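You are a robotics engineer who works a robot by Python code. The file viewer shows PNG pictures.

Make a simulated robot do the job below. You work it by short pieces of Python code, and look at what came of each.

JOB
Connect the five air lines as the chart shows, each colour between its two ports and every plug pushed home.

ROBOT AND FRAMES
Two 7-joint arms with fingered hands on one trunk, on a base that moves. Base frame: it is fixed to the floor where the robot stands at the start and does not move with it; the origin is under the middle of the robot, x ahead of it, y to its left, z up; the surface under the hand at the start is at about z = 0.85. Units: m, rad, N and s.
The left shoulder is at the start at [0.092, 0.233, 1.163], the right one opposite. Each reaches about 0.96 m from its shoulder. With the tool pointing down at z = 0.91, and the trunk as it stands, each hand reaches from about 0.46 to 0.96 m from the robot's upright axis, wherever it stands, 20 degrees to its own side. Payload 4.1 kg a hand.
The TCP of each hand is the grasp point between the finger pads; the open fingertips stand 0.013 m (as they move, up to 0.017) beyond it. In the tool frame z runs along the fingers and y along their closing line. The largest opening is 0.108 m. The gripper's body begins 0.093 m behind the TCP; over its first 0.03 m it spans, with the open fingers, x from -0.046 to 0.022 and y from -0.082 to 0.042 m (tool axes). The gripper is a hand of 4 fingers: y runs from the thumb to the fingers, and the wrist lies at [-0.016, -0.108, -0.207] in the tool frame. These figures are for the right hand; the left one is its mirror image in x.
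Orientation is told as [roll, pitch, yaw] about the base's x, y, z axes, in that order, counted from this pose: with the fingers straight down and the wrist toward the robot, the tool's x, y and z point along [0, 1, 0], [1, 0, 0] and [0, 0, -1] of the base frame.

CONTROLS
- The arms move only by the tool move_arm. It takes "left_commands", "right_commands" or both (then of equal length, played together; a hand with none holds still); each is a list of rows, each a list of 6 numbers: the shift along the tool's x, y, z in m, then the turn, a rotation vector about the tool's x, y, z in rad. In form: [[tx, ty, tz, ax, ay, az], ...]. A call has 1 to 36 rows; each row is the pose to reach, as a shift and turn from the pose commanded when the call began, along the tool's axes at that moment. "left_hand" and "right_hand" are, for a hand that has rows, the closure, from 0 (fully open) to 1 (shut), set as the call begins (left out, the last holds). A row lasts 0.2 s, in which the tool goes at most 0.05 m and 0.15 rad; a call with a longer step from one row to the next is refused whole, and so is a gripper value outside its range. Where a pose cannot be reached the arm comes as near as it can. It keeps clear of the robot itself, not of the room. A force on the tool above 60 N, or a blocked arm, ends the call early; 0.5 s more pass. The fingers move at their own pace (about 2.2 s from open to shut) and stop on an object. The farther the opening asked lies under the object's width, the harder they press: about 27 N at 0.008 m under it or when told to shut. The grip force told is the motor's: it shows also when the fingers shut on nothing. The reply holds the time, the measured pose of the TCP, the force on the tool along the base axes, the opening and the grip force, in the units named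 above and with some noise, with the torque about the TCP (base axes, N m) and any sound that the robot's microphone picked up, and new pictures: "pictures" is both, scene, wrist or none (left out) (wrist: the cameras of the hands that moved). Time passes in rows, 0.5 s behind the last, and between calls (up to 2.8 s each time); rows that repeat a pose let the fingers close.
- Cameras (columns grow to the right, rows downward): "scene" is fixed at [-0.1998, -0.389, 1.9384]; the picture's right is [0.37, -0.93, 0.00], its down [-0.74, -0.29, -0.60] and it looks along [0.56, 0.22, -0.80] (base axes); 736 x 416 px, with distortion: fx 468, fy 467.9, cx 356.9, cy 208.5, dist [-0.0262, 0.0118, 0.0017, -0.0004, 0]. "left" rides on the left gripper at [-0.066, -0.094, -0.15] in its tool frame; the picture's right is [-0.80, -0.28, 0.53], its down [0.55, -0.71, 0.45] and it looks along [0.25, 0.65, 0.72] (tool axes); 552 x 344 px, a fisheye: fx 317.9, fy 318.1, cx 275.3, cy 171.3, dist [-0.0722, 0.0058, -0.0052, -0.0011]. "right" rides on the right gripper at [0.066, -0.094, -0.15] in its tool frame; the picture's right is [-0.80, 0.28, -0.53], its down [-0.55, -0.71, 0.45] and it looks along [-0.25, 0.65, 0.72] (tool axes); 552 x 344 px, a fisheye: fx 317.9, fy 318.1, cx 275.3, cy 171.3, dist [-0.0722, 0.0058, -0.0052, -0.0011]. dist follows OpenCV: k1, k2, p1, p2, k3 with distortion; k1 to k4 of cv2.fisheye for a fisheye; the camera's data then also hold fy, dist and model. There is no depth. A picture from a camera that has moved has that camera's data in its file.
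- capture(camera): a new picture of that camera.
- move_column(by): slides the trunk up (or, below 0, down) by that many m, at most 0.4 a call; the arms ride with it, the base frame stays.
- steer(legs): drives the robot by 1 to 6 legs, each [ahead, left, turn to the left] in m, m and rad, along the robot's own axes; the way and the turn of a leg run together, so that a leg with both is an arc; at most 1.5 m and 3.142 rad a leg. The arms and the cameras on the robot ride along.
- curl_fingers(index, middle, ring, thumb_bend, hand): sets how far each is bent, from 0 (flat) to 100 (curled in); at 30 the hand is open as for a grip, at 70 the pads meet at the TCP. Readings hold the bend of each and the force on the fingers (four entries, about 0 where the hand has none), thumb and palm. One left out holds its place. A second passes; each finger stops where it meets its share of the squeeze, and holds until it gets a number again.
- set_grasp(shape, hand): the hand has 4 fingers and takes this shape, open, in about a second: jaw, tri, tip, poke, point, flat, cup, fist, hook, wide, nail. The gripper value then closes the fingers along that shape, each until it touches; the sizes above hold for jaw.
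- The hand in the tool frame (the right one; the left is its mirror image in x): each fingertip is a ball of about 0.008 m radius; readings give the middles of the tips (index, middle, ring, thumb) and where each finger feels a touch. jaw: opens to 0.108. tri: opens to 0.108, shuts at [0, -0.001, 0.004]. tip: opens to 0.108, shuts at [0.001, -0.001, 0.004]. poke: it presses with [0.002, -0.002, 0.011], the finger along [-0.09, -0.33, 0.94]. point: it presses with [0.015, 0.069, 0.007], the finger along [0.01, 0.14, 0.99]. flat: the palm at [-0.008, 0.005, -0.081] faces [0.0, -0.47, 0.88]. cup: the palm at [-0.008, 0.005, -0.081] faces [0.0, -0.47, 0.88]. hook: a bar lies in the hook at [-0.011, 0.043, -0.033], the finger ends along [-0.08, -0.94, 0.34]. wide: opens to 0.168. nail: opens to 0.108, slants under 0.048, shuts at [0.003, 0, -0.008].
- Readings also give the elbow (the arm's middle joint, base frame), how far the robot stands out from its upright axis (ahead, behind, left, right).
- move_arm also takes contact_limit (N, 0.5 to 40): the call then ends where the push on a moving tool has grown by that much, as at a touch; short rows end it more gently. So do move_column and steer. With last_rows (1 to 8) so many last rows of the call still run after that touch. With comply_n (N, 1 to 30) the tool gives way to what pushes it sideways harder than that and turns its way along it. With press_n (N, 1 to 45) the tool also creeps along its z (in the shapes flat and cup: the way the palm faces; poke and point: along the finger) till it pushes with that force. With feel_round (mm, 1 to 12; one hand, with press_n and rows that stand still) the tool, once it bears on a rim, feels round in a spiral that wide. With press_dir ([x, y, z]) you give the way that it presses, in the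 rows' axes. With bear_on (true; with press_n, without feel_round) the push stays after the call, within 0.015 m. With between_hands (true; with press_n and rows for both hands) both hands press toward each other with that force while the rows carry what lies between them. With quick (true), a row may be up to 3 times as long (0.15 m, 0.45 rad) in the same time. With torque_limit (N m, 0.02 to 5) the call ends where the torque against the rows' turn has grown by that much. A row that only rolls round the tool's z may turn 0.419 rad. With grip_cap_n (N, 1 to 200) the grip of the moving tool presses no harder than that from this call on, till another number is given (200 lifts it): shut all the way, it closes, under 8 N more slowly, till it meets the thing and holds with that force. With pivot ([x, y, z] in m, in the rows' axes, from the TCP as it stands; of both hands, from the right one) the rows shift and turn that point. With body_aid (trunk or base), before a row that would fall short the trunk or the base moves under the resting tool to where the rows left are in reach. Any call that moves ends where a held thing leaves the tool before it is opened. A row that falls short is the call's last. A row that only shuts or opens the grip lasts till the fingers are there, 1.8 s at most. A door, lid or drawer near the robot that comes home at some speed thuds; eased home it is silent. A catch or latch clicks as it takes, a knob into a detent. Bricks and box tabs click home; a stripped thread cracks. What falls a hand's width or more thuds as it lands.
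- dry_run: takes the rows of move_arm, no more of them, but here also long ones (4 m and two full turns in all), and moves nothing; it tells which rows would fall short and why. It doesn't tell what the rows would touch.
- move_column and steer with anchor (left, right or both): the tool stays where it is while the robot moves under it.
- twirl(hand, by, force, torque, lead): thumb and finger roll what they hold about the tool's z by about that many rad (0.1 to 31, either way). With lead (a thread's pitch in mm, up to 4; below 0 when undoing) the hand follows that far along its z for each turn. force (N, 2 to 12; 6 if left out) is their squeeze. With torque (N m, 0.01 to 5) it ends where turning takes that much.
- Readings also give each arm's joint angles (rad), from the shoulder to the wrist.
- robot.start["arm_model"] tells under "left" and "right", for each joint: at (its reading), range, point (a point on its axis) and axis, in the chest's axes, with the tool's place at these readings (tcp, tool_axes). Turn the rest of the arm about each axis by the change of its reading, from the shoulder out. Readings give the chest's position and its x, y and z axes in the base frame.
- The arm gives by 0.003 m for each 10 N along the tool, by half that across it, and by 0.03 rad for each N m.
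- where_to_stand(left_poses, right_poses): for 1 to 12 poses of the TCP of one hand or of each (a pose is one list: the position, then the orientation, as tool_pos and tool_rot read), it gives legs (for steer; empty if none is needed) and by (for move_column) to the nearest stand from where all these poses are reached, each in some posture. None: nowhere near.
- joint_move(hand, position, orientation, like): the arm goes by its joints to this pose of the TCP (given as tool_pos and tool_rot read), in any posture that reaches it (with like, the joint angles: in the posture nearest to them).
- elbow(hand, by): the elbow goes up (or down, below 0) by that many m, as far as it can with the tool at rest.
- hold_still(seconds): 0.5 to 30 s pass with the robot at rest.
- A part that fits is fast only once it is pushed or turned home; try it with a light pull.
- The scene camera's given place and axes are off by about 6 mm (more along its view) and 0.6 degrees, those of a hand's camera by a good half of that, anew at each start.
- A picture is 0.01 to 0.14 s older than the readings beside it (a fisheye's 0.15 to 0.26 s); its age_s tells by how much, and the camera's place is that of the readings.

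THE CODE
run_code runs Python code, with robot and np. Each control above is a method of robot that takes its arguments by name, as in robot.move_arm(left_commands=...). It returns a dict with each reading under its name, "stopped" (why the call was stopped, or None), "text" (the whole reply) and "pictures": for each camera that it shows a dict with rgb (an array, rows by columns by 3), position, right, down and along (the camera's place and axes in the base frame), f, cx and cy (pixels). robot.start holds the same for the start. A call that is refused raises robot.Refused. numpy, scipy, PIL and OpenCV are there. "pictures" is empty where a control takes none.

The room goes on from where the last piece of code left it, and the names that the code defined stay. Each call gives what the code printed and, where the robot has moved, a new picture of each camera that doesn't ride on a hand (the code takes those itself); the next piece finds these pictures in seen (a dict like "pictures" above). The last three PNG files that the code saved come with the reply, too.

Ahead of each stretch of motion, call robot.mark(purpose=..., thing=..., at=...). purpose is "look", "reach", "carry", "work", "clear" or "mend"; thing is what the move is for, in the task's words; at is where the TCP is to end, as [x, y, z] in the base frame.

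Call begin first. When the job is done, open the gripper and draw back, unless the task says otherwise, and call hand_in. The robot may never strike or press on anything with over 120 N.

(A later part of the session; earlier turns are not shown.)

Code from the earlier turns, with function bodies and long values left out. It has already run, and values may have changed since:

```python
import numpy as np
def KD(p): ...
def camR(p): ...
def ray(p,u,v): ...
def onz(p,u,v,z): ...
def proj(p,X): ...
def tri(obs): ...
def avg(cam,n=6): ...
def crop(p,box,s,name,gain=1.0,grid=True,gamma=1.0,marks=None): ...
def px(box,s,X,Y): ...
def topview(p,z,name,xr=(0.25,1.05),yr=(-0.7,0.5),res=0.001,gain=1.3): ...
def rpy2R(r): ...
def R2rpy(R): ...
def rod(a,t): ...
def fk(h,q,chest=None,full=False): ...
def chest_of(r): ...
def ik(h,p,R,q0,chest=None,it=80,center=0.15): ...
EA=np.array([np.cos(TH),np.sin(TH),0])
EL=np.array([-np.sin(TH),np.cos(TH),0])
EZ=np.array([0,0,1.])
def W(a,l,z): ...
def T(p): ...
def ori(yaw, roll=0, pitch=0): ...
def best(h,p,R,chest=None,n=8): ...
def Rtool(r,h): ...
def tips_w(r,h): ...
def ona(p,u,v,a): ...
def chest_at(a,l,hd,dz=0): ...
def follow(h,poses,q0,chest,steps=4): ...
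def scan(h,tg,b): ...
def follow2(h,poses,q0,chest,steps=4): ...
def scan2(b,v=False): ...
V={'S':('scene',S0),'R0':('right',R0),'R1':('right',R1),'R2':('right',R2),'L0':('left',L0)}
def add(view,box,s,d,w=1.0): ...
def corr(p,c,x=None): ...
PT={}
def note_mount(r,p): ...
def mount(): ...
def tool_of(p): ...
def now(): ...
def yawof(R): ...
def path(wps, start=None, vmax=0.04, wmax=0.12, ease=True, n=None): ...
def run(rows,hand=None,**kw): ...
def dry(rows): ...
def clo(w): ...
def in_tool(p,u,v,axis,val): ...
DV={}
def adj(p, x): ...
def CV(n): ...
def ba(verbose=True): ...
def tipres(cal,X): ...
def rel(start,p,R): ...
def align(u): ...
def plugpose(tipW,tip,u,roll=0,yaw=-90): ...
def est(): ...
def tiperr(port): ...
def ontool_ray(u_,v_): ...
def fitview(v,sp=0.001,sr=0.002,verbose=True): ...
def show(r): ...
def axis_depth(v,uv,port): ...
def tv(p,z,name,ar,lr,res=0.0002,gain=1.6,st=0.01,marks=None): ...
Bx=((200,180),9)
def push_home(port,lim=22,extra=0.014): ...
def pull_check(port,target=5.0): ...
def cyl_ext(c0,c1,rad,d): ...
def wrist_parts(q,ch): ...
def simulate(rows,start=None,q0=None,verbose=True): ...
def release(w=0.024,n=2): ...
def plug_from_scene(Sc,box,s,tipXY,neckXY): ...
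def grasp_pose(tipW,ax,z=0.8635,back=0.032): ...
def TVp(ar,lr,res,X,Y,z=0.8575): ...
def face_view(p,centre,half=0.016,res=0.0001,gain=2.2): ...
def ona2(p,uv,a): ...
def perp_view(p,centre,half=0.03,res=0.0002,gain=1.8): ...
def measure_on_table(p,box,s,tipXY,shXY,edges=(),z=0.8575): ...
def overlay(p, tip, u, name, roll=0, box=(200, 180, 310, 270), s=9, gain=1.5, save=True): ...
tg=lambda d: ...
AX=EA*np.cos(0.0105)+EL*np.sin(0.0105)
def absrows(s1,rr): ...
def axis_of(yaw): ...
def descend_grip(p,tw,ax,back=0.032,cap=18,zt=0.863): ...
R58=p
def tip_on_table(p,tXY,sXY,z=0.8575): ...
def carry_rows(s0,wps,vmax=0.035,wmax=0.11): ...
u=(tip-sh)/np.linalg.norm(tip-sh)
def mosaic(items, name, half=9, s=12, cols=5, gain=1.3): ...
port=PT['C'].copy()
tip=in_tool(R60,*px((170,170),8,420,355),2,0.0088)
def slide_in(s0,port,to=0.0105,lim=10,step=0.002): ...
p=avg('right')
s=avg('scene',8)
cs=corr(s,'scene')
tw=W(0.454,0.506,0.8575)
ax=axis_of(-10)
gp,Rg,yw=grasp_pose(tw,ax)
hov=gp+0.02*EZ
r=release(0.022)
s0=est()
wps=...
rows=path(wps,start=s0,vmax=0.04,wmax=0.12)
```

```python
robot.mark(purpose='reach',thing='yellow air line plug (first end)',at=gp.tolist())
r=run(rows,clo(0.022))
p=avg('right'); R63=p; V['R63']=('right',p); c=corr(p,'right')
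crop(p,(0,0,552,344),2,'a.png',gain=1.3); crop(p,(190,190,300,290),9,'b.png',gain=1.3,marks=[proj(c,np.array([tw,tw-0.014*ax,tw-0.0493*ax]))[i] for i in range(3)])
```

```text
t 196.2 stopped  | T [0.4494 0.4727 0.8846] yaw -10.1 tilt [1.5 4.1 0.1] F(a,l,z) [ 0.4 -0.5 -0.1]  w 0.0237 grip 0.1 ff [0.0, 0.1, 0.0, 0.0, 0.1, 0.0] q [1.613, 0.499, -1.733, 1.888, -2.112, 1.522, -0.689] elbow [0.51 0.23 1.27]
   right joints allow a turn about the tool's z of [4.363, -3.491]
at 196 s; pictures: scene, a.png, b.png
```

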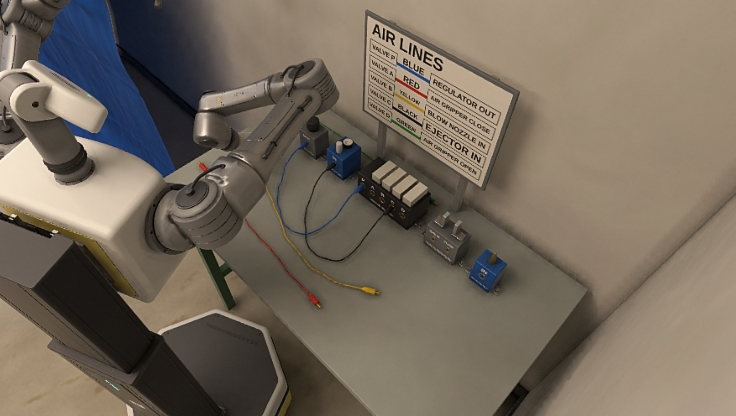

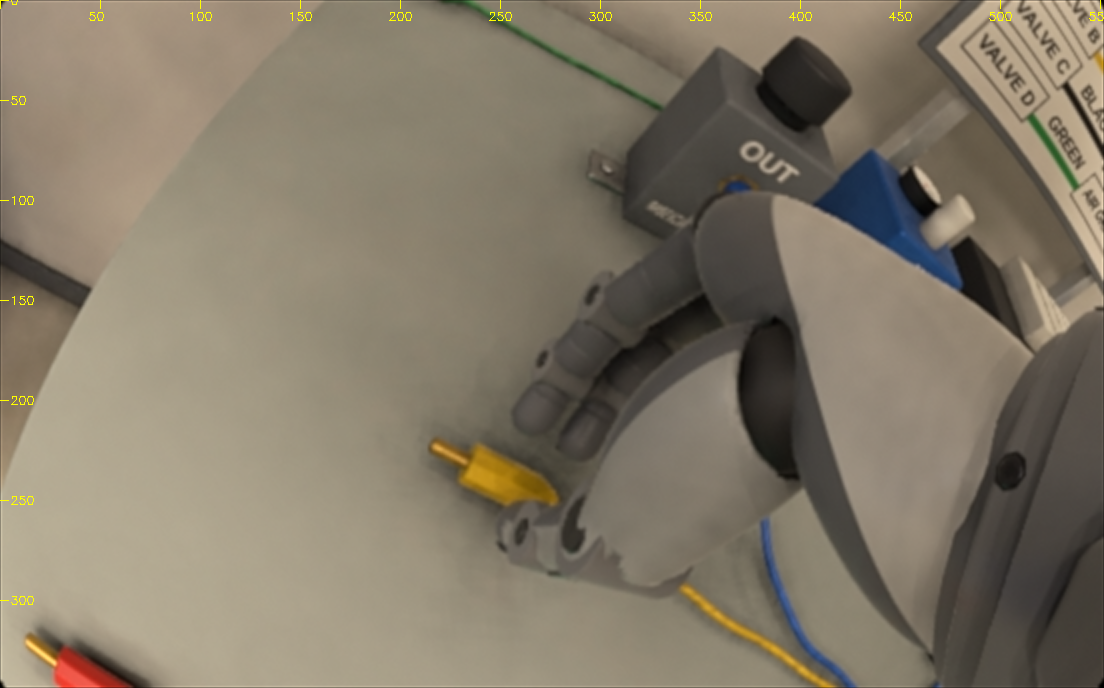

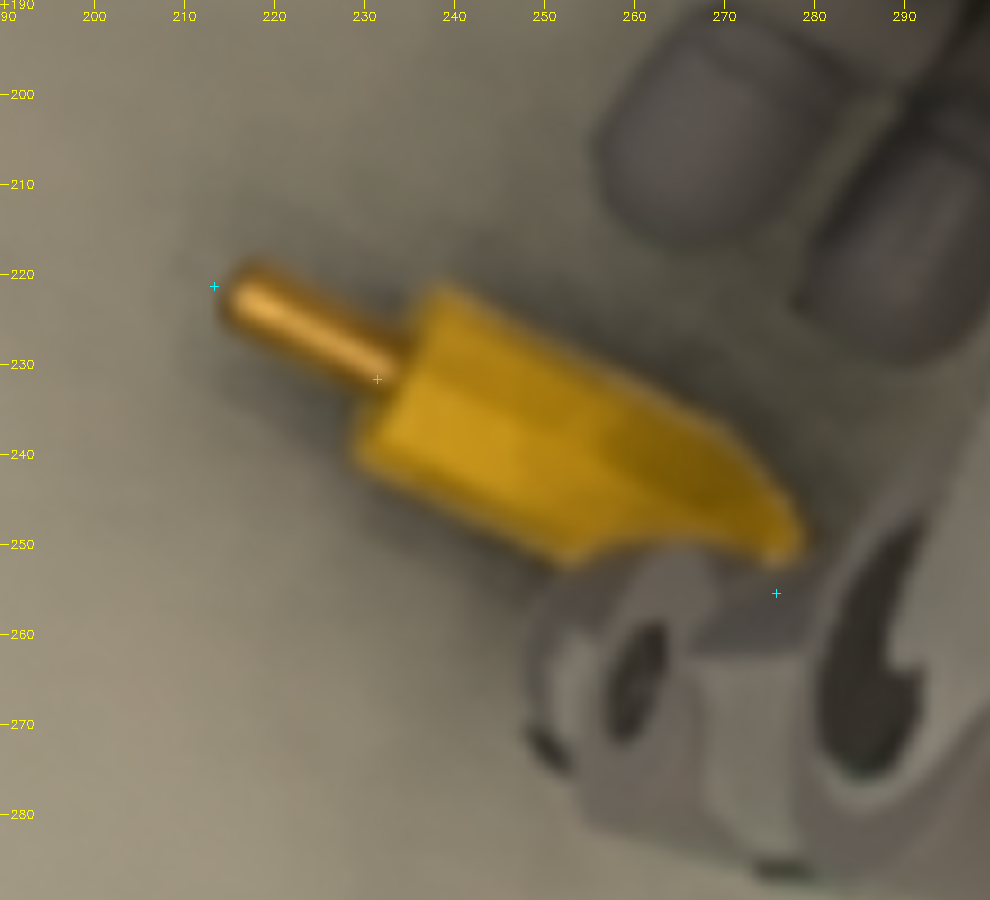

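```python
tw,ax=measure_on_table(R63,(190,190),9,(232,288),(395,372),edges=[((440,280),(728,424)),((352,466),(565,572))])
print(T(tw))
r=descend_grip(R63,tw,ax)
p=avg('right'); R64=p; crop(p,(200,180,310,270),9,'b.png',gain=1.5)
```

```text
stem 0.0137 yaws [np.float64(-7.6), np.float64(-7.3), np.float64(-8.1)]
[0.4544 0.5046 0.8575]
grasp [0.4508 0.4724 0.8635] -7.547920251545415 shift [  2.6459  -1.2117 -19.7662]
t 197.7 stopped  | T [0.4548 0.4717 0.8627] yaw -7.6 tilt [1.5 3.8 0.1] F(a,l,z) [-0.4  0.1  2.4]  w 0.0237 grip 0.0 ff [0.2, 2.5, 0.1, 0.1, 0.1, 0.1] q [1.585, 0.494, -1.763, 1.873, -2.166, 1.48, -0.717] elbow [0.51 0.23 1.26]
   right_touch [None, [-0.0141, 0.0151, 0.0118], None, None]
   right joints allow a turn about the tool's z of [4.538, -3.316]
t 199.2 stopped  | T [0.4546 0.4719 0.8629] yaw -7.6 tilt [1.6 4.  0.1] F(a,l,z) [0.5 0.1 1. ] ('mean', array([ 0.83, -0.15,  2.5 ])) w 0.01 grip 17.8 ff [8.3, 6.7, 0.0, 0.1, 15.4, 0.0] q [1.585, 0.494, -1.761, 1.873, -2.164, 1.48, -0.719] elbow [0.51 0.23 1.26]
   right_touch [[0.0087, 0.0076, 0.0033], [-0.0075, 0.0063, 0.004], None, [0.0002, -0.0078, 0.0044]]
   right joints allow a turn about the tool's z of [4.538, -3.316]
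[[0.0094, 0.0119, 0.004], [-0.01, 0.0114, 0.0029], [-0.0276, -0.0087, -0.0646], [0.0003, -0.0125, 0.0029]]
at 199 s; pictures: scene, b.png
```

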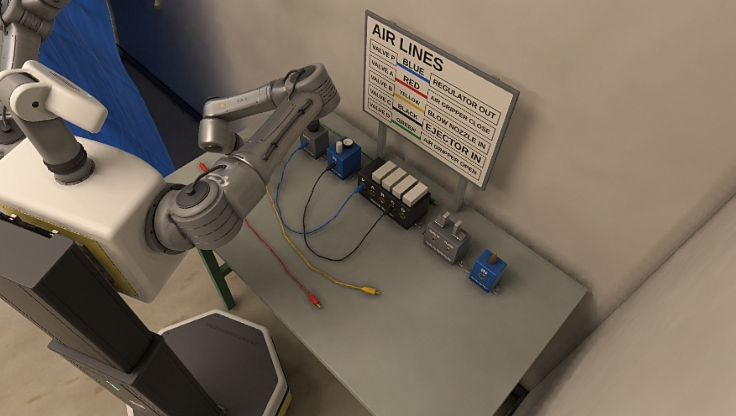

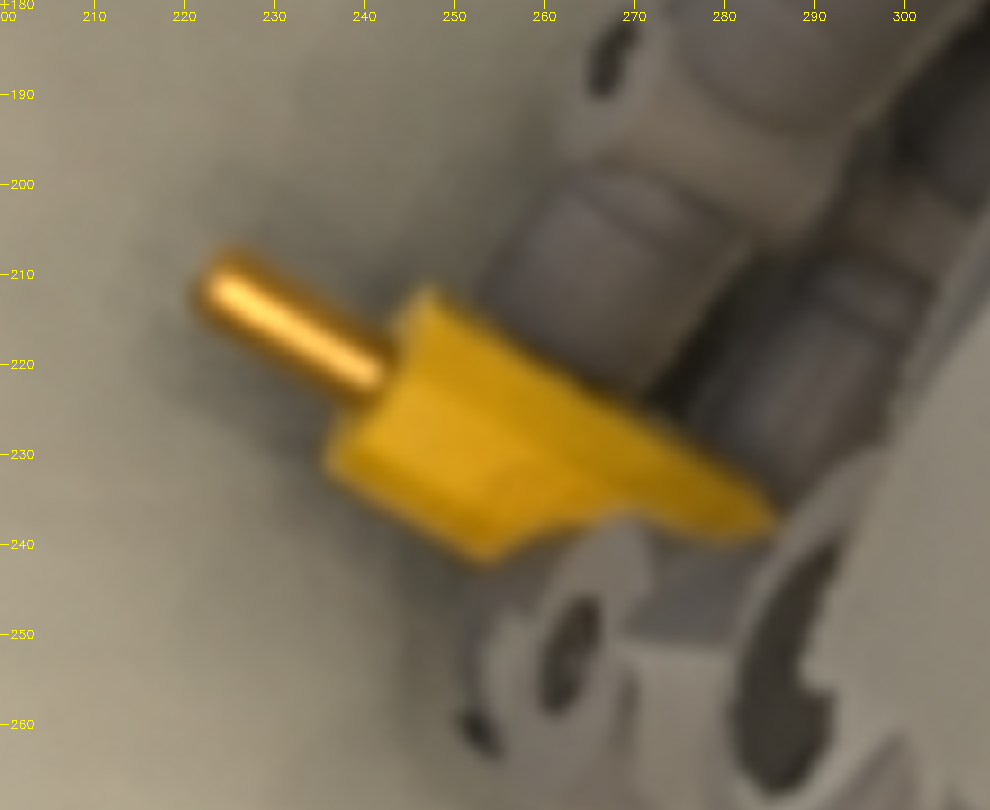

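```python
tip,u=tip_on_table(R64,(208,277),(376,378))
port=PT['B'].copy(); s0=est()
u0=np.array([1,-0.01,0.08]); u0/=np.linalg.norm(u0)
pe,Re=plugpose(port-0.055*EA,tip+[0,-0.001,0.001],u0,roll=1.5,yaw=-78)
wps=[(s0[0]+0.022*EZ-0.003*EL,ori(-9,1.5,4)),(W(0.452,0.37,0.955),ori(-32,1.5,4)),(W(0.485,0.18,0.965),ori(-66,1.5,4)),(W(0.515,0.088,0.93),ori(-77,1.5,4)),(pe,Re)]
rows=carry_rows(s0,wps); o=simulate(rows); d=dry(rows)
assert 'every row' in d['text']
robot.mark(purpose='carry',thing='yellow air line plug to VALVE B',at=pe.tolist())
r=run(rows); print(r['right_fingertips'])
p=avg('right'); R65=p; V['R65']=('right',p); c=corr(p,'right')
crop(p,(0,0,552,344),2,'a.png',gain=1.5,marks=[proj(c,PT[k][None])[0] for k in PT]); overlay(p,tip,u,'b.png',gain=1.5)
```

```text
tip [ 0.0328 -0.0002  0.0076] sh [ 0.0195 -0.0005  0.0067] len 0.01334786643978123 u [0.9975 0.0227 0.0663] dz -0.0001653112870001472
max a of wrist 0.587 (last 0.587), min margin 0.29, max err 0.0000, elbow min l -0.09, last q [ 1.56  1.37 -1.99  2.11 -1.89  1.53 -0.23] fe [0.5367 0.171  1.1307]
19 rows; every row is in reach
right fingertips at the last pose, as now bent (base frame): [[0.517, -0.159, 0.905], [0.499, -0.153, 0.904], [0.48, -0.132, 0.971], [0.513, -0.133, 0.906]]
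t 204.2 stopped  | T [0.5239 0.0744 0.9077] yaw -78.6 tilt [1.6 4.6 0.1] F(a,l,z) [ 0.3 -0.2 -0.5]  w 0.0097 grip 18.3 ff [7.8, 6.6, 0.0, 0.0, 14.4, 0.0] q [1.438, 1.407, -1.831, 2.124, -1.927, 1.593, -0.255] elbow [ 0.46 -0.11  1.31]
   right_touch [[0.0095, 0.0068, 0.0043], [-0.0085, 0.006, 0.0046], None, [0.0004, -0.0067, 0.0042]]
   right joints allow a turn about the tool's z of [3.665, -1.92]
[[0.0094, 0.0119, 0.004], [-0.01, 0.0114, 0.0029], [-0.0273, -0.0048, -0.0714], [0.0003, -0.0125, 0.0029]]
at 204 s; pictures: scene, a.png, b.png
```

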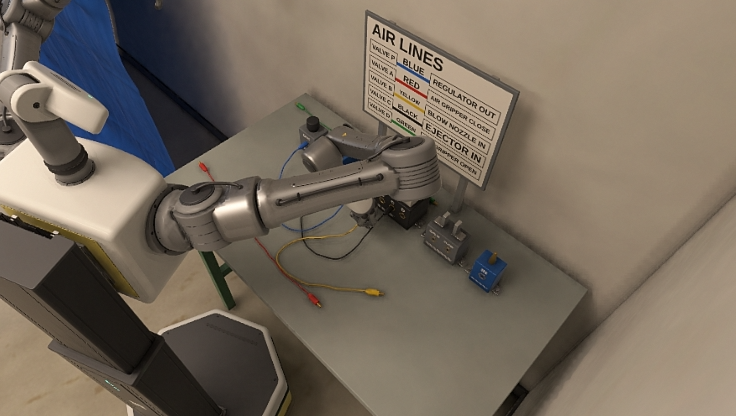

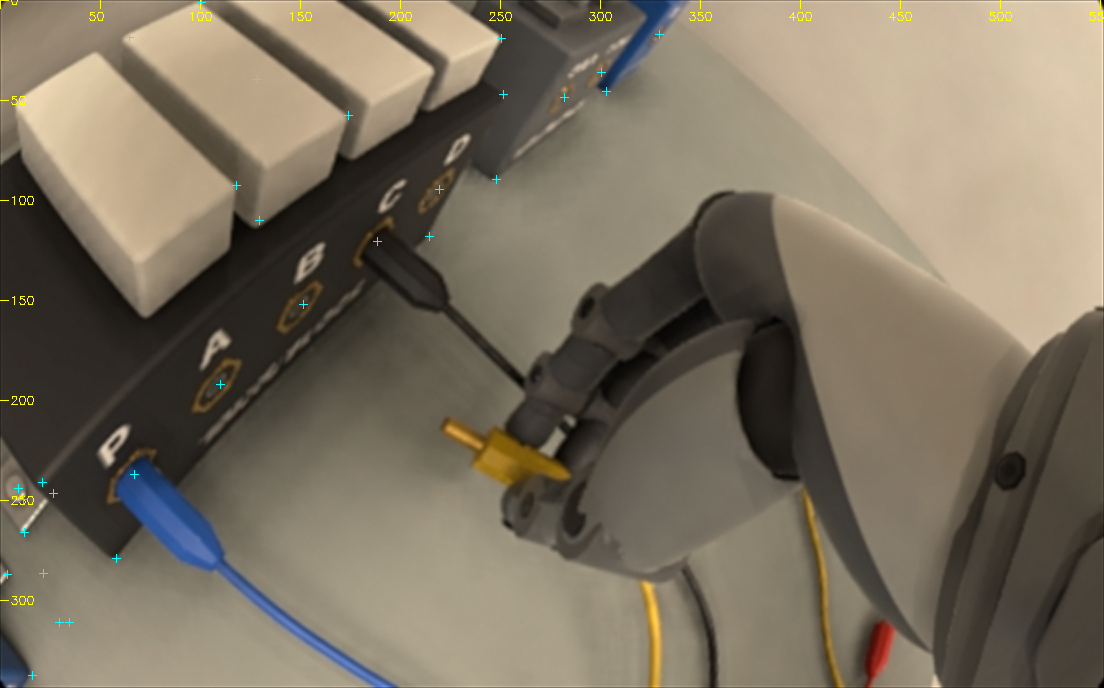

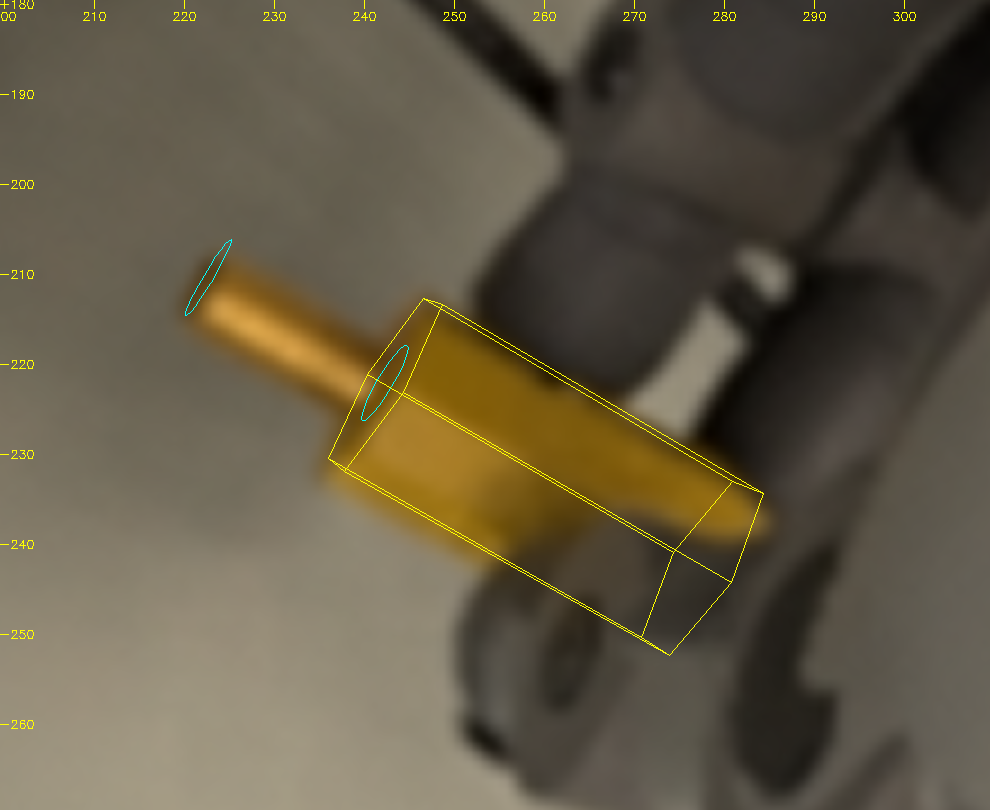

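```python
def auto_items(v,keys,off=(0,0)):
    c=CV(v); out=[]
    for k in keys:
        m=proj(c,PT[k][None])[0]+np.array(off)
        if 6<m[0]<546 and 6<m[1]<338: out.append((v,k,tuple(m)))
    return out
it=auto_items('R65',['A','B','D'],(-1.5,1))
put1=mosaic(it,'a.png',half=16,s=9,cols=3,gain=2.4)
it2=auto_items('R65',['aFR','bFR','dFR','bBL','bbFL','vBFL','vTFR','vBFR','gBFL','nBFL'],(-1.5,1))
put2=mosaic(it2,'b.png',gain=1.5)
```

```text
at 204 s; pictures: a.png, t.png, b.png
```

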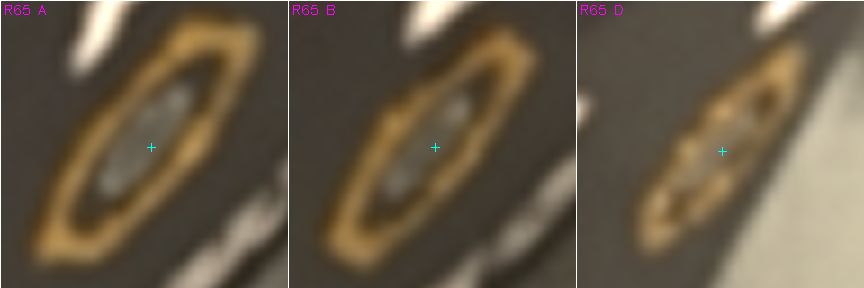

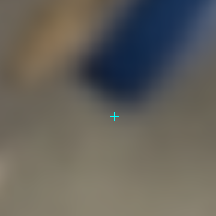

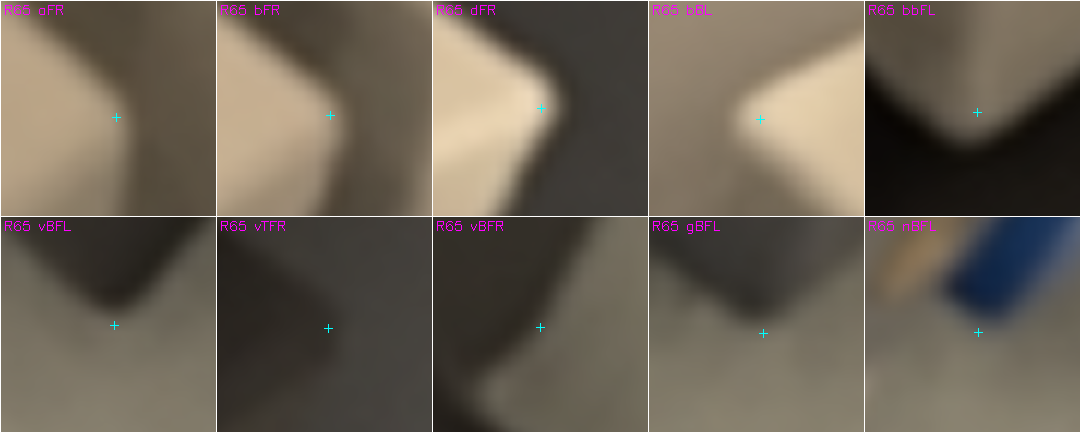

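```python
put1([(147,142),(431,150),(722,146)],1.0)
put2([(100,122),(316,118),(537,100),(760,120),(970,122),(116,316),(322,327),(541,333),(764,326),(990,324)],0.7)
ba(False)
for k in ['P','A','B','C','D']: print(k,T(PT[k]))
print(T(DV['R65'][:3])*1000)
tip=in_tool(R65,*px(*Bx,204,292),2,0.0086); sh=in_tool(R65,*px(*Bx,375,388),2,0.0074); print(tip,sh)
u=(tip-sh)/np.linalg.norm(tip-sh); print(u)
def square_up(view,port,so=0.007,thing=''):
    s0=tool_of(adj(V[view][1],DV[view]))
    pe,Re=plugpose(port-so*EA,tip,u,roll=1.5,yaw=-89.4)
    pm,Rm=plugpose(port-0.022*EA,tip,u,roll=1.5,yaw=-88)
    rows=path([(pm,Rm),(pe,Re)],start=s0,vmax=0.015,wmax=0.08)
    robot.mark(purpose='carry',thing=thing,at=pe.tolist())
    o=simulate(rows); assert o[:,0].max()<0.72
    r=run(rows); print(tiperr(port)); print(r['right_fingertips']); return r
port=PT['B'].copy()
r=square_up('R65',port,thing='yellow air line plug to VALVE B')
p=avg('right'); R66=p; V['R66']=('right',p); c=corr(p,'right')
overlay(p,tip,u,'a.png',box=(170,170,290,280),s=8,gain=1.6)
it2=auto_items('R66',['aFR','bFR','dFR','bBL','bBR','cBL','bbFL','vTFR','vT1','vBFL'])
put2=mosaic(it2,'b.png',gain=1.5)
```

```text
P [0.6128 0.16   0.9021]
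A [0.6131 0.122  0.9021]
B [0.6134 0.0842 0.9027]
C [0.614  0.046  0.9021]
D [0.6146 0.0078 0.9023]
[-0.4597 -0.8156  0.5918]
[ 0.0324 -0.0007  0.0086] [ 0.0191 -0.0007  0.0074]
[0.996  0.0027 0.0897]
max a of wrist 0.653 (last 0.653), min margin 0.40, max err 0.0000, elbow min l -0.10, last q [ 1.44  1.34 -1.8   1.9  -1.81  1.61 -0.25] fe [0.6001 0.1734 1.1303]
t 205.7 stopped  | T [0.5762 0.0838 0.908 ] yaw -89.1 tilt [1.5 5.2 0.1] F(a,l,z) [0.5 0.2 0.1]  w 0.0097 grip 18.1 ff [7.7, 6.5, 0.1, 0.0, 14.3, 0.1] q [1.429, 1.34, -1.791, 1.894, -1.819, 1.613, -0.26] elbow [ 0.47 -0.09  1.3 ]
   right_touch [[0.0094, 0.0074, 0.0037], [-0.0082, 0.0066, 0.0039], None, [-0.0002, -0.0065, 0.0033]]
   right joints allow a turn about the tool's z of [5.934, -2.269]
[-4.4  1.  -1. ]
[[0.0094, 0.0119, 0.004], [-0.01, 0.0114, 0.0029], [-0.0273, -0.0048, -0.0714], [0.0003, -0.0125, 0.0029]]
at 206 s; pictures: scene, a.png, t.png, b.png
```

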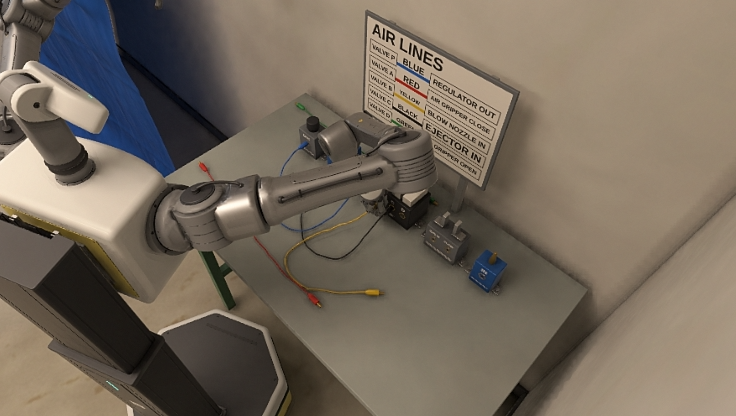

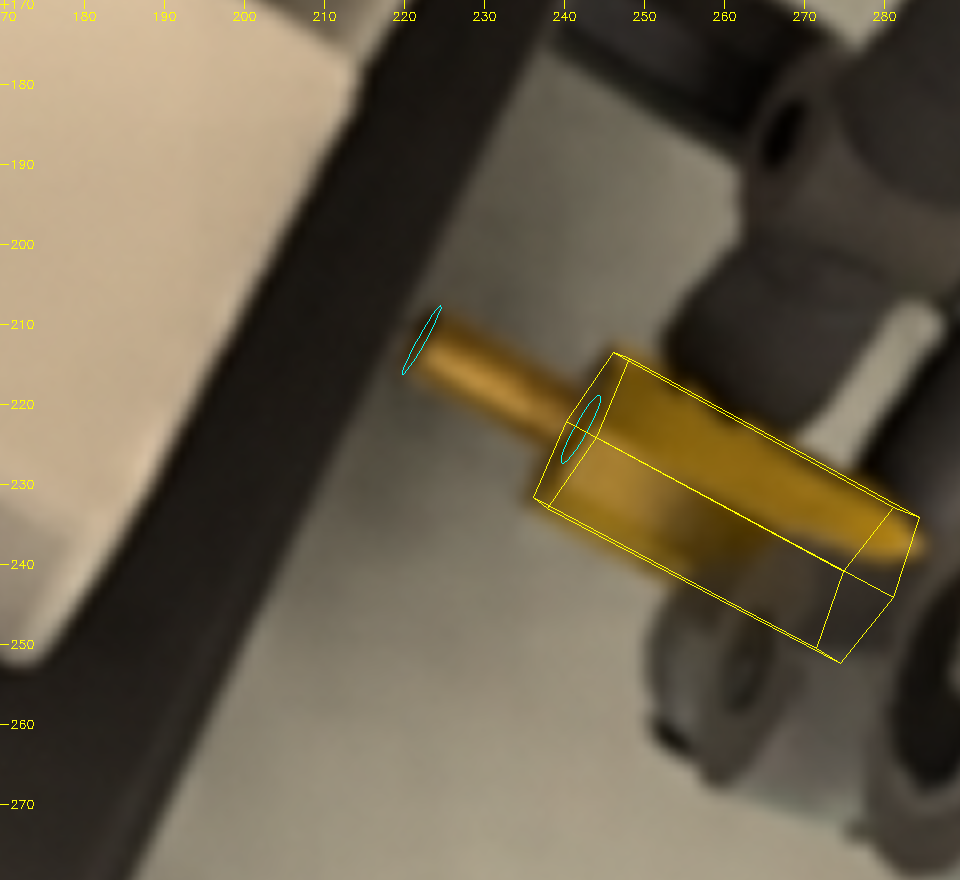

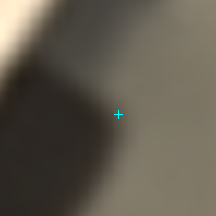

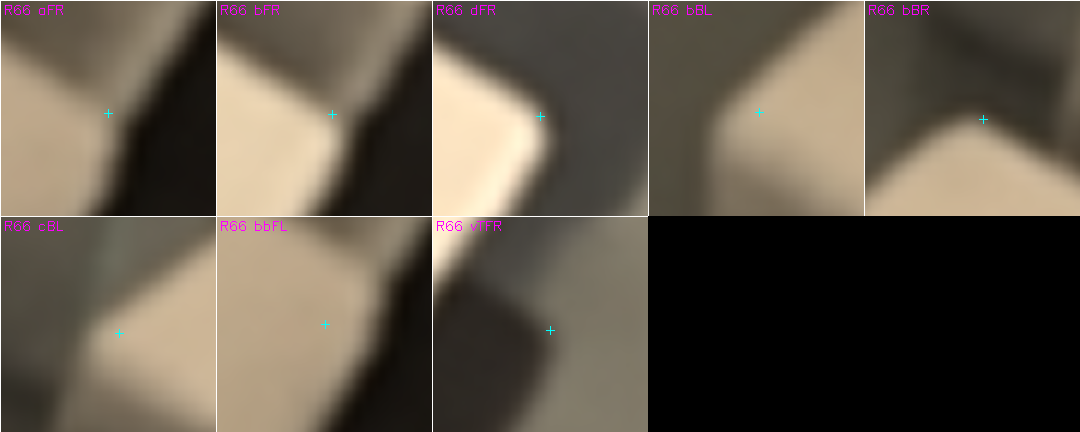

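```python
put2([(88,142),(314,146),(523,140),(738,135),(973,143),(112,346),None,(526,346)],0.7)
s0=fitview('R66'); port=W(0.6134,0.0841,0.9023)
print(T(s0[0]),T(tool_of(R66)[0]),T(s0[0]+s0[1]@tip-port)*1000, tiperr(port))
```

```text
R66 dv [-0.2 -0.7  1.1] [-0.0002  0.0014  0.0003] rms 0.32
[0.5756 0.0831 0.9078] [0.5758 0.0839 0.9068] [-4.744   0.3692 -0.1109] [-4.4  1.1 -0.5]
at 206 s; pictures: none, as the robot has not moved
```

```python
s0=(0.8*s0[0]+0.2*est()[0],s0[1])
robot.mark(purpose='work',thing='push yellow plug into VALVE B',at=(port+0.015*AX-s0[1]@tip).tolist())
r=slide_in(s0,port)
p=avg('right'); R67=p; overlay(p,tip,u,'b.png',box=(170,170,310,290),s=7,gain=1.7)
```

```text
t 207.8 stopped  | T [0.588  0.0838 0.9095] yaw -89.1 tilt [1.5 5.  0.1] F(a,l,z) [-3.  -0.6 -0.4]  w 0.0098 grip 17.6 ff [7.3, 7.2, 0.1, 0.0, 13.7, 0.0] q [1.429, 1.335, -1.785, 1.852, -1.813, 1.609, -0.3] elbow [ 0.47 -0.08  1.3 ]
   right_touch [[0.0093, 0.0068, 0.0046], [-0.0085, 0.0059, 0.0035], None, [0.0001, -0.0074, 0.0037]]
   right joints allow a turn about the tool's z of [3.84, -2.269]
tip [7.6 0.7 1.2] [[0.0094, 0.0119, 0.004], [-0.01, 0.0114, 0.0029], [-0.0273, -0.0048, -0.0714], [-0.0009, -0.0128, 0.0028]]
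at 208 s; pictures: scene, b.png
```

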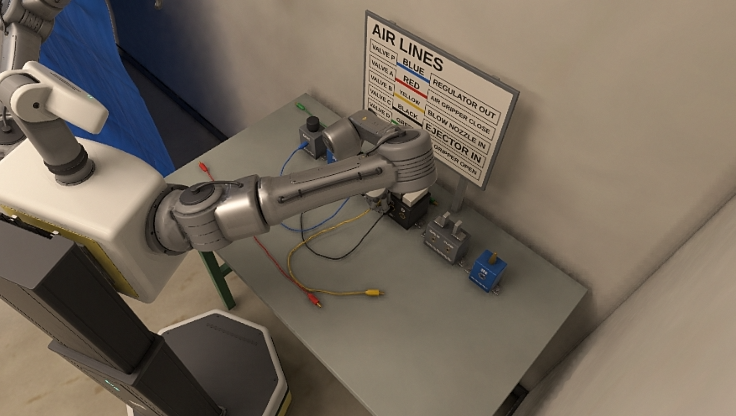

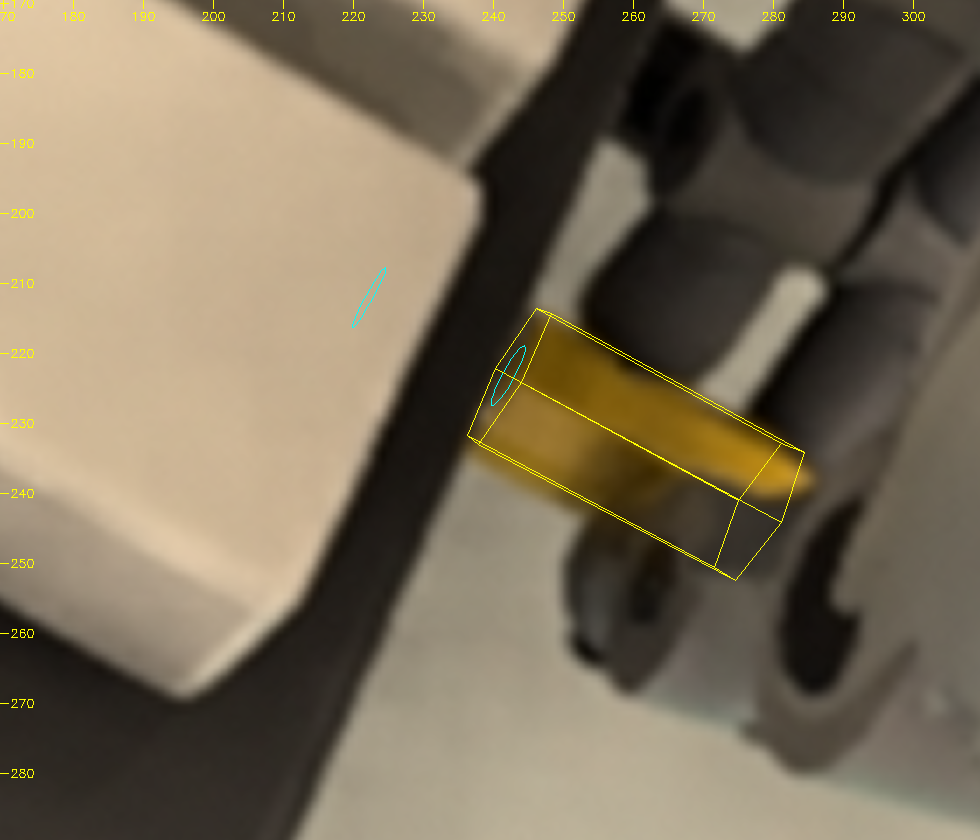

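```python
r=push_home(port,extra=0.0155); print(r['right_fingertips'])
if r.get('heard')=='snap':
    robot.mark(purpose='work',thing='light pull on yellow plug in VALVE B',at=(est()[0]-0.003*EA).tolist())
    r=pull_check(port)
p=avg('right'); overlay(p,tip,u,'c.png',box=(170,170,310,290),s=5,gain=1.7)
s=avg('scene',8); cs=corr(s,'scene')
tv(cs,0.8575,'a.png',(0.18,0.66),(-0.35,0.35),res=0.0007,st=0.05,gain=1.4)
tv(cs,0.8575,'b.png',(0.36,0.46),(-0.15,-0.01),res=0.00016,gain=1.4)
```

```text
t 210.3 stopped  | T [0.5972 0.0822 0.9089] yaw -89.4 tilt [1.3 4.6 0.1] F(a,l,z) [-21.9  -2.4   3. ]  w 0.0081 grip 25.8 ff [14.8, 11.4, 0.0, 0.0, 20.1, 0.0] q [1.426, 1.323, -1.782, 1.805, -1.806, 1.607, -0.337] elbow [ 0.47 -0.08  1.3 ]
   right_touch [[0.0093, 0.0062, 0.0047], [-0.0092, 0.0053, 0.0038], None, [0.0002, -0.0073, 0.0048]]
   right joints allow a turn about the tool's z of [3.84, -2.269]
   heard snap
tip [16.2 -0.3  0.9] heard snap
[[0.0102, 0.0091, 0.0038], [-0.0118, 0.0099, 0.0022], [-0.0273, -0.0048, -0.0714], [0.0011, -0.0104, 0.0017]]
t 212.0 stopped  | T [0.593  0.0845 0.9099] yaw -89.1 tilt [1.3 5.5 0.1] F(a,l,z) [ 4.5 -0.8  4.4] ('mean', array([ 2.86, -1.6 ,  4.29])) w 0.0075 grip 25.5 ff [13.8, 9.2, 0.0, 0.0, 20.4, 0.1] q [1.44, 1.328, -1.803, 1.836, -1.817, 1.593, -0.3] elbow [ 0.47 -0.08  1.3 ]
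   right_touch [[0.0099, 0.007, 0.0056], [-0.0089, 0.0048, 0.0042], None, [0.001, -0.0061, 0.005]]
   right joints allow a turn about the tool's z of [3.84, -2.269]
tip [12.8  0.9  1.6]
at 212 s; pictures: scene, c.png, a.png, b.png
```

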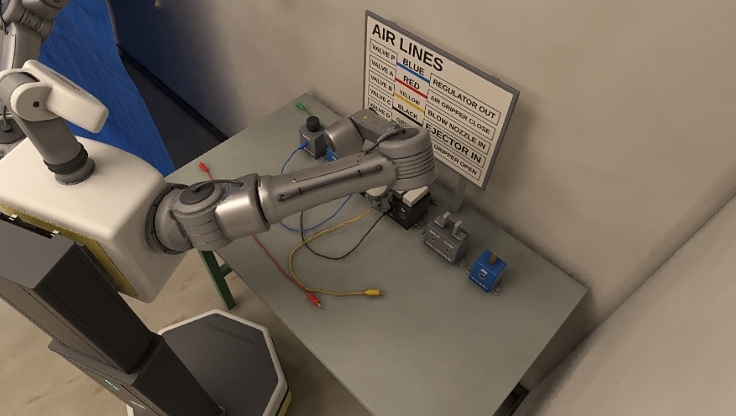

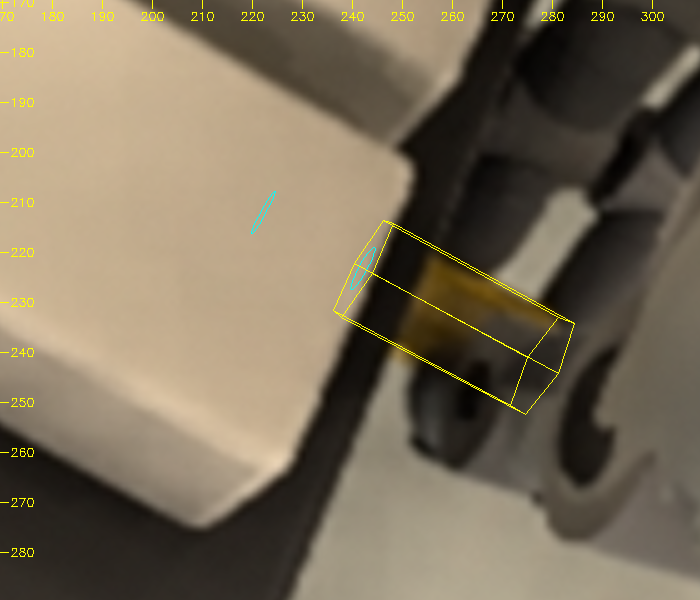

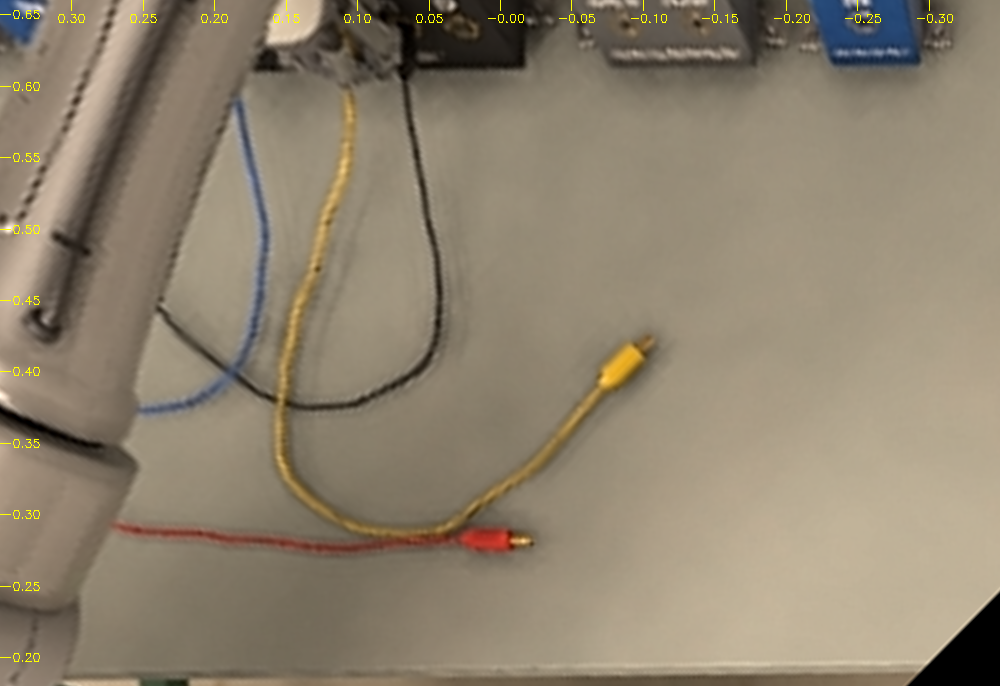

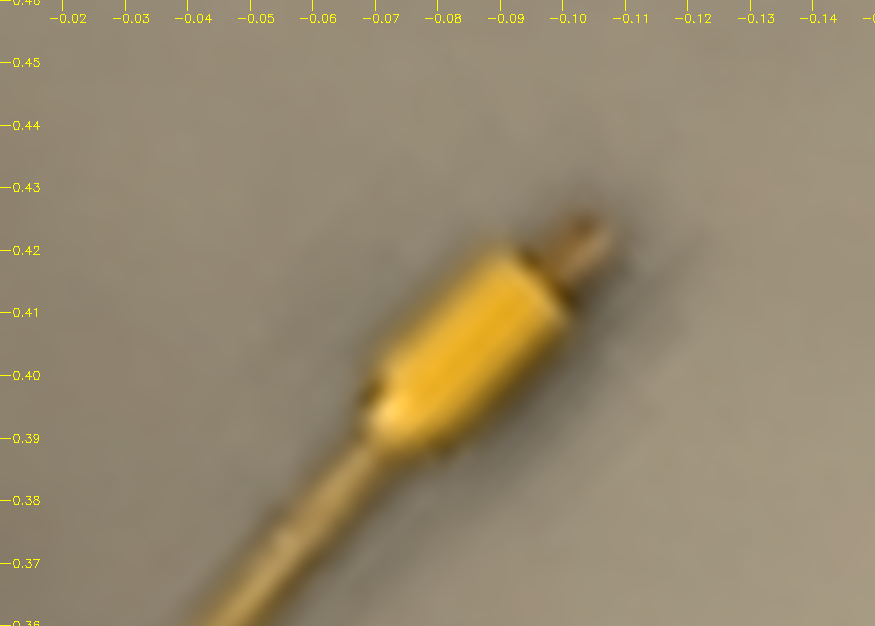

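```python
tw=W(0.4245,-0.1065,0.8575); ax=axis_of(-136.5)
gp,Rg,yw=grasp_pose(tw,ax); hov=gp+0.02*EZ
robot.mark(purpose='clear',thing='yellow plug in VALVE B',at=(est()[0]+0.03*EZ).tolist())
r=release(0.020)
s0=est()
wps=[(s0[0]+0.028*EZ-0.003*EA,s0[1]),(W(0.545,0.045,0.955),ori(-98,1.5,4)),(W(0.44,-0.05,0.925),ori(-127,1.5,4)),(hov+0.012*EZ+0.004*EA,ori(-135.5,1.5,4)),(hov,Rg)]
rows=path(wps,start=s0,vmax=0.04,wmax=0.12)
o=simulate(rows); d=dry(rows); assert 'every row' in d['text']
print(np.round([T(a[0]) for a in absrows(s0,rows)],3))
robot.mark(purpose='reach',thing='yellow air line plug (second end)',at=gp.tolist())
r=run(rows)
p=avg('right'); R68=p; V['R68']=('right',p); c=corr(p,'right')
crop(p,(0,0,552,344),2,'a.png',gain=1.3); crop(p,(190,190,300,290),9,'b.png',gain=1.3,marks=[proj(c,np.array([tw,tw-0.014*ax,tw-0.0493*ax]))[i] for i in range(3)])
```

```text
t 212.9 stopped  | T [0.593  0.0844 0.9094] yaw -89.2 tilt [1.3 5.2 0.1] F(a,l,z) [0.1 0.4 0.7]  w 0.0163 grip 0.0 ff [0.0, 0.3, 0.1, 0.1, 0.2, 0.1] q [1.438, 1.326, -1.803, 1.831, -1.813, 1.593, -0.307] elbow [ 0.47 -0.08  1.3 ]
   right joints allow a turn about the tool's z of [3.84, -2.269]
max a of wrist 0.672 (last 0.567), min margin 0.33, max err 0.0000, elbow min l -0.21, last q [ 1.16  1.78 -1.86  2.09 -1.62  1.44  0.21] fe [ 0.5079 -0.0302  1.0881]
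11 rows; every row is in reach
right fingertips at the last pose, as now bent (base frame): [[0.324, -0.255, 0.879], [0.319, -0.234, 0.878], [0.327, -0.209, 0.951], [0.348, -0.236, 0.881]]
[[ 0.592  0.084  0.929]
 [ 0.578  0.075  0.947]
 [ 0.548  0.048  0.955]
 [ 0.525  0.027  0.954]
 [ 0.503  0.008  0.95 ]
 [ 0.482 -0.011  0.943]
 [ 0.461 -0.03   0.935]
 [ 0.44  -0.05   0.925]
 [ 0.417 -0.075  0.91 ]
 [ 0.405 -0.083  0.895]
 [ 0.402 -0.083  0.884]]
t 215.6 stopped  | T [ 0.4035 -0.0861  0.8827] yaw -136.8 tilt [1.8 4.  0.1] F(a,l,z) [ 0.2 -1.1  0.5]  w 0.0196 grip 0.0 ff [0.0, 0.0, 0.0, 0.0, 0.1, 0.0] q [1.171, 1.792, -1.873, 2.089, -1.625, 1.428, 0.199] elbow [ 0.34 -0.21  1.32]
   right joints allow a turn about the tool's z of [2.967, -1.396]
at 216 s; pictures: scene, a.png, b.png
```

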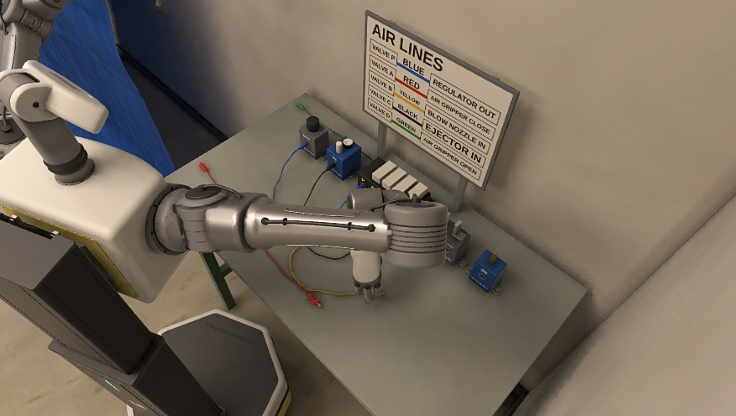

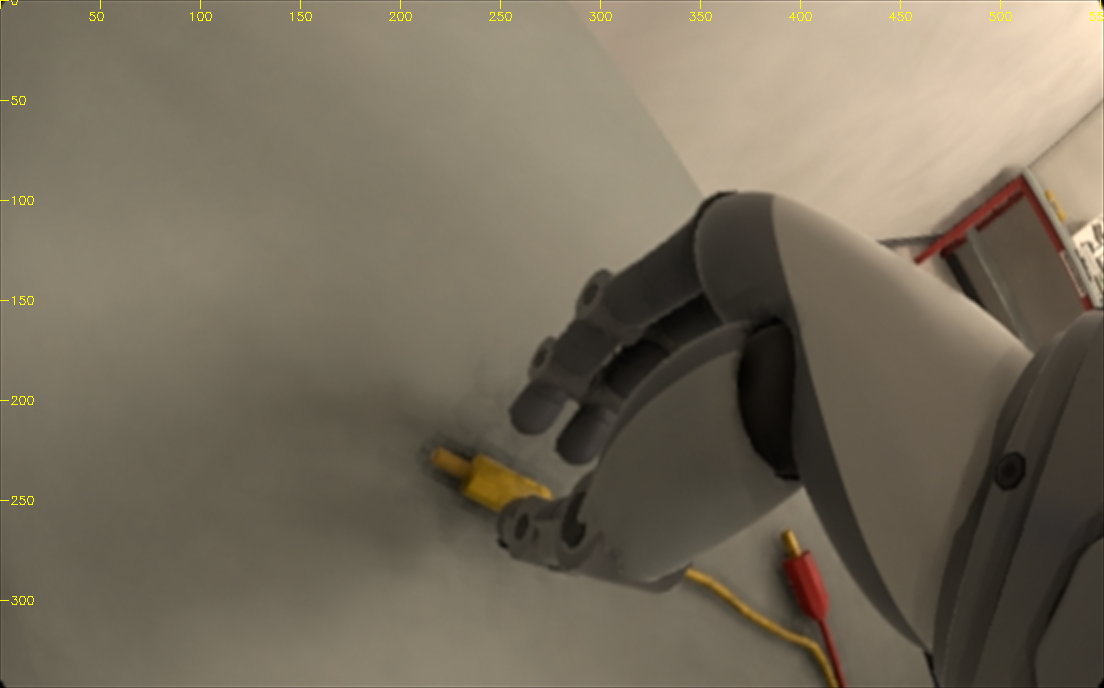

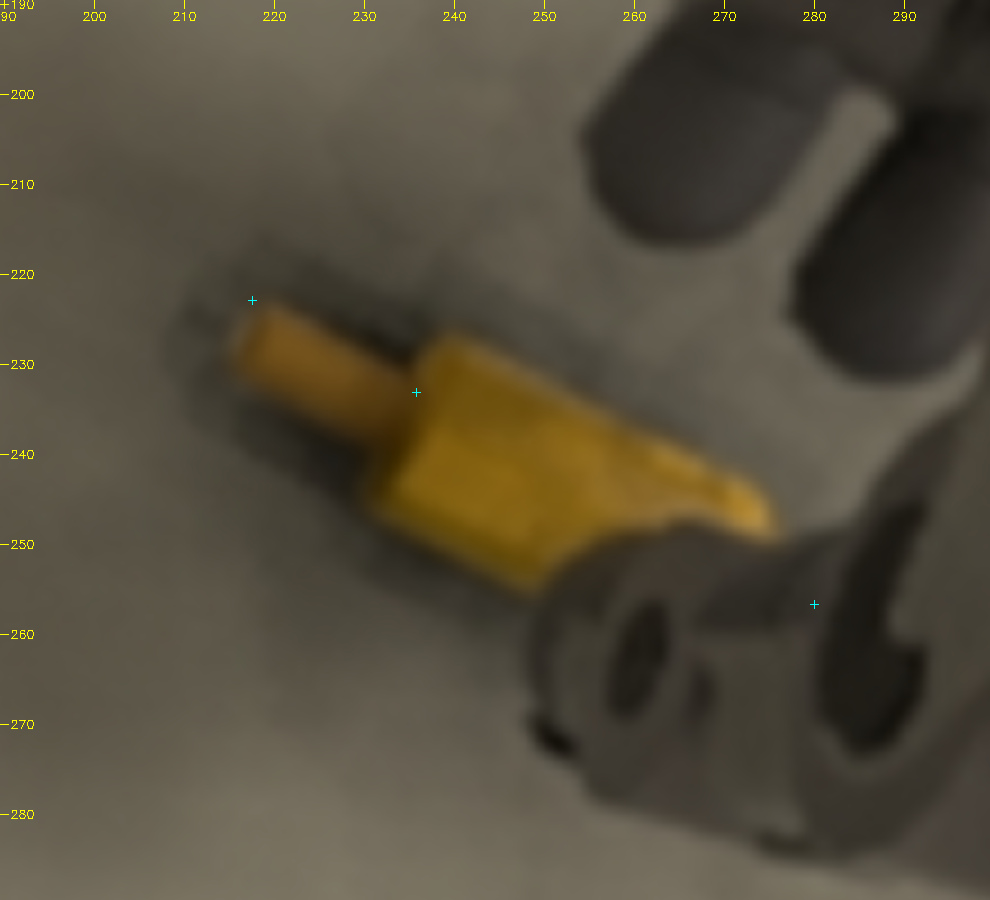

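```python
def descend_grip(p,tw,ax,back=0.032,cap=18,zt=0.8627,hand=None):
    gp,Rg,yw=grasp_pose(tw,ax,back=back); s0=tool_of(p); print('grasp',T(gp),yw,'shift',T(gp-s0[0])*1000)
    g=lambda z: np.r_[gp[:2],z]
    rows=[rel(s0,0.5*(s0[0]+g(0.8735)),Rg),rel(s0,g(0.872),Rg),rel(s0,g(0.867),Rg),rel(s0,g(0.8643),Rg),rel(s0,g(zt),Rg)]
    r=run(rows,hand); dn=(np.array([0,0,-1.])@Rg).tolist()
    k=0
    while max(r['right_finger forces'])<0.8 and k<3:
        r=run([[0]*6]*3,press_n=4,press_dir=dn); k+=1
    if r['right_tool_pos'][2]>0.866: print('too high, not closing'); return r
    r=run([[0]*6]*3,1.0,grip_cap_n=cap,press_n=3,press_dir=dn); print(r['right_fingertips'])
    return r
tw,ax=measure_on_table(R68,(190,190),9,(243,333),(406,420),edges=[((452,333),(745,475)),((368,505),(530,595))])
print(T(tw))
r=descend_grip(R68,tw,ax,hand=clo(0.0235))
p=avg('right'); R69=p; crop(p,(200,180,310,270),9,'b.png',gain=1.8)
```

```text
stem 0.0137 yaws [np.float64(-135.4), np.float64(-133.5), np.float64(-137.7)]
[ 0.4262 -0.1043  0.8575]
grasp [ 0.4026 -0.082   0.8635] -134.58869336979294 shift [ -1.4231   2.5639 -18.7886]
t 217.0 stopped  | T [ 0.4029 -0.0811  0.8637] yaw -134.4 tilt [1.4 4.1 0.1] F(a,l,z) [0.4 0.5 0.4]  w 0.0226 grip 0.1 ff [0.1, 1.8, 0.1, 0.0, 0.0, 0.1] q [1.225, 1.737, -1.977, 2.08, -1.662, 1.386, 0.218] elbow [ 0.36 -0.2   1.31]
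   right_touch [None, [-0.0141, 0.0159, 0.0124], None, None]
   right joints allow a turn about the tool's z of [2.793, -1.396]
t 218.5 stopped  | T [ 0.403  -0.0813  0.8635] yaw -134.4 tilt [1.3 4.1 0. ] F(a,l,z) [-0.2  0.5  1.9] ('mean', array([-0.55, -0.11,  2.2 ])) w 0.0088 grip 18.1 ff [9.2, 7.4, 0.0, 0.1, 16.7, 0.1] q [1.225, 1.737, -1.977, 2.08, -1.663, 1.386, 0.218] elbow [ 0.36 -0.2   1.31]
   right_touch [[0.0095, 0.008, 0.0048], [-0.0091, 0.0088, 0.0048], None, [0.0008, -0.0066, 0.004]]
   right joints allow a turn about the tool's z of [2.793, -1.396]
[[0.0091, 0.0119, 0.0048], [-0.0099, 0.012, 0.0037], [-0.0272, -0.007, -0.065], [0.0006, -0.0121, 0.003]]
at 218 s; pictures: scene, b.png
```

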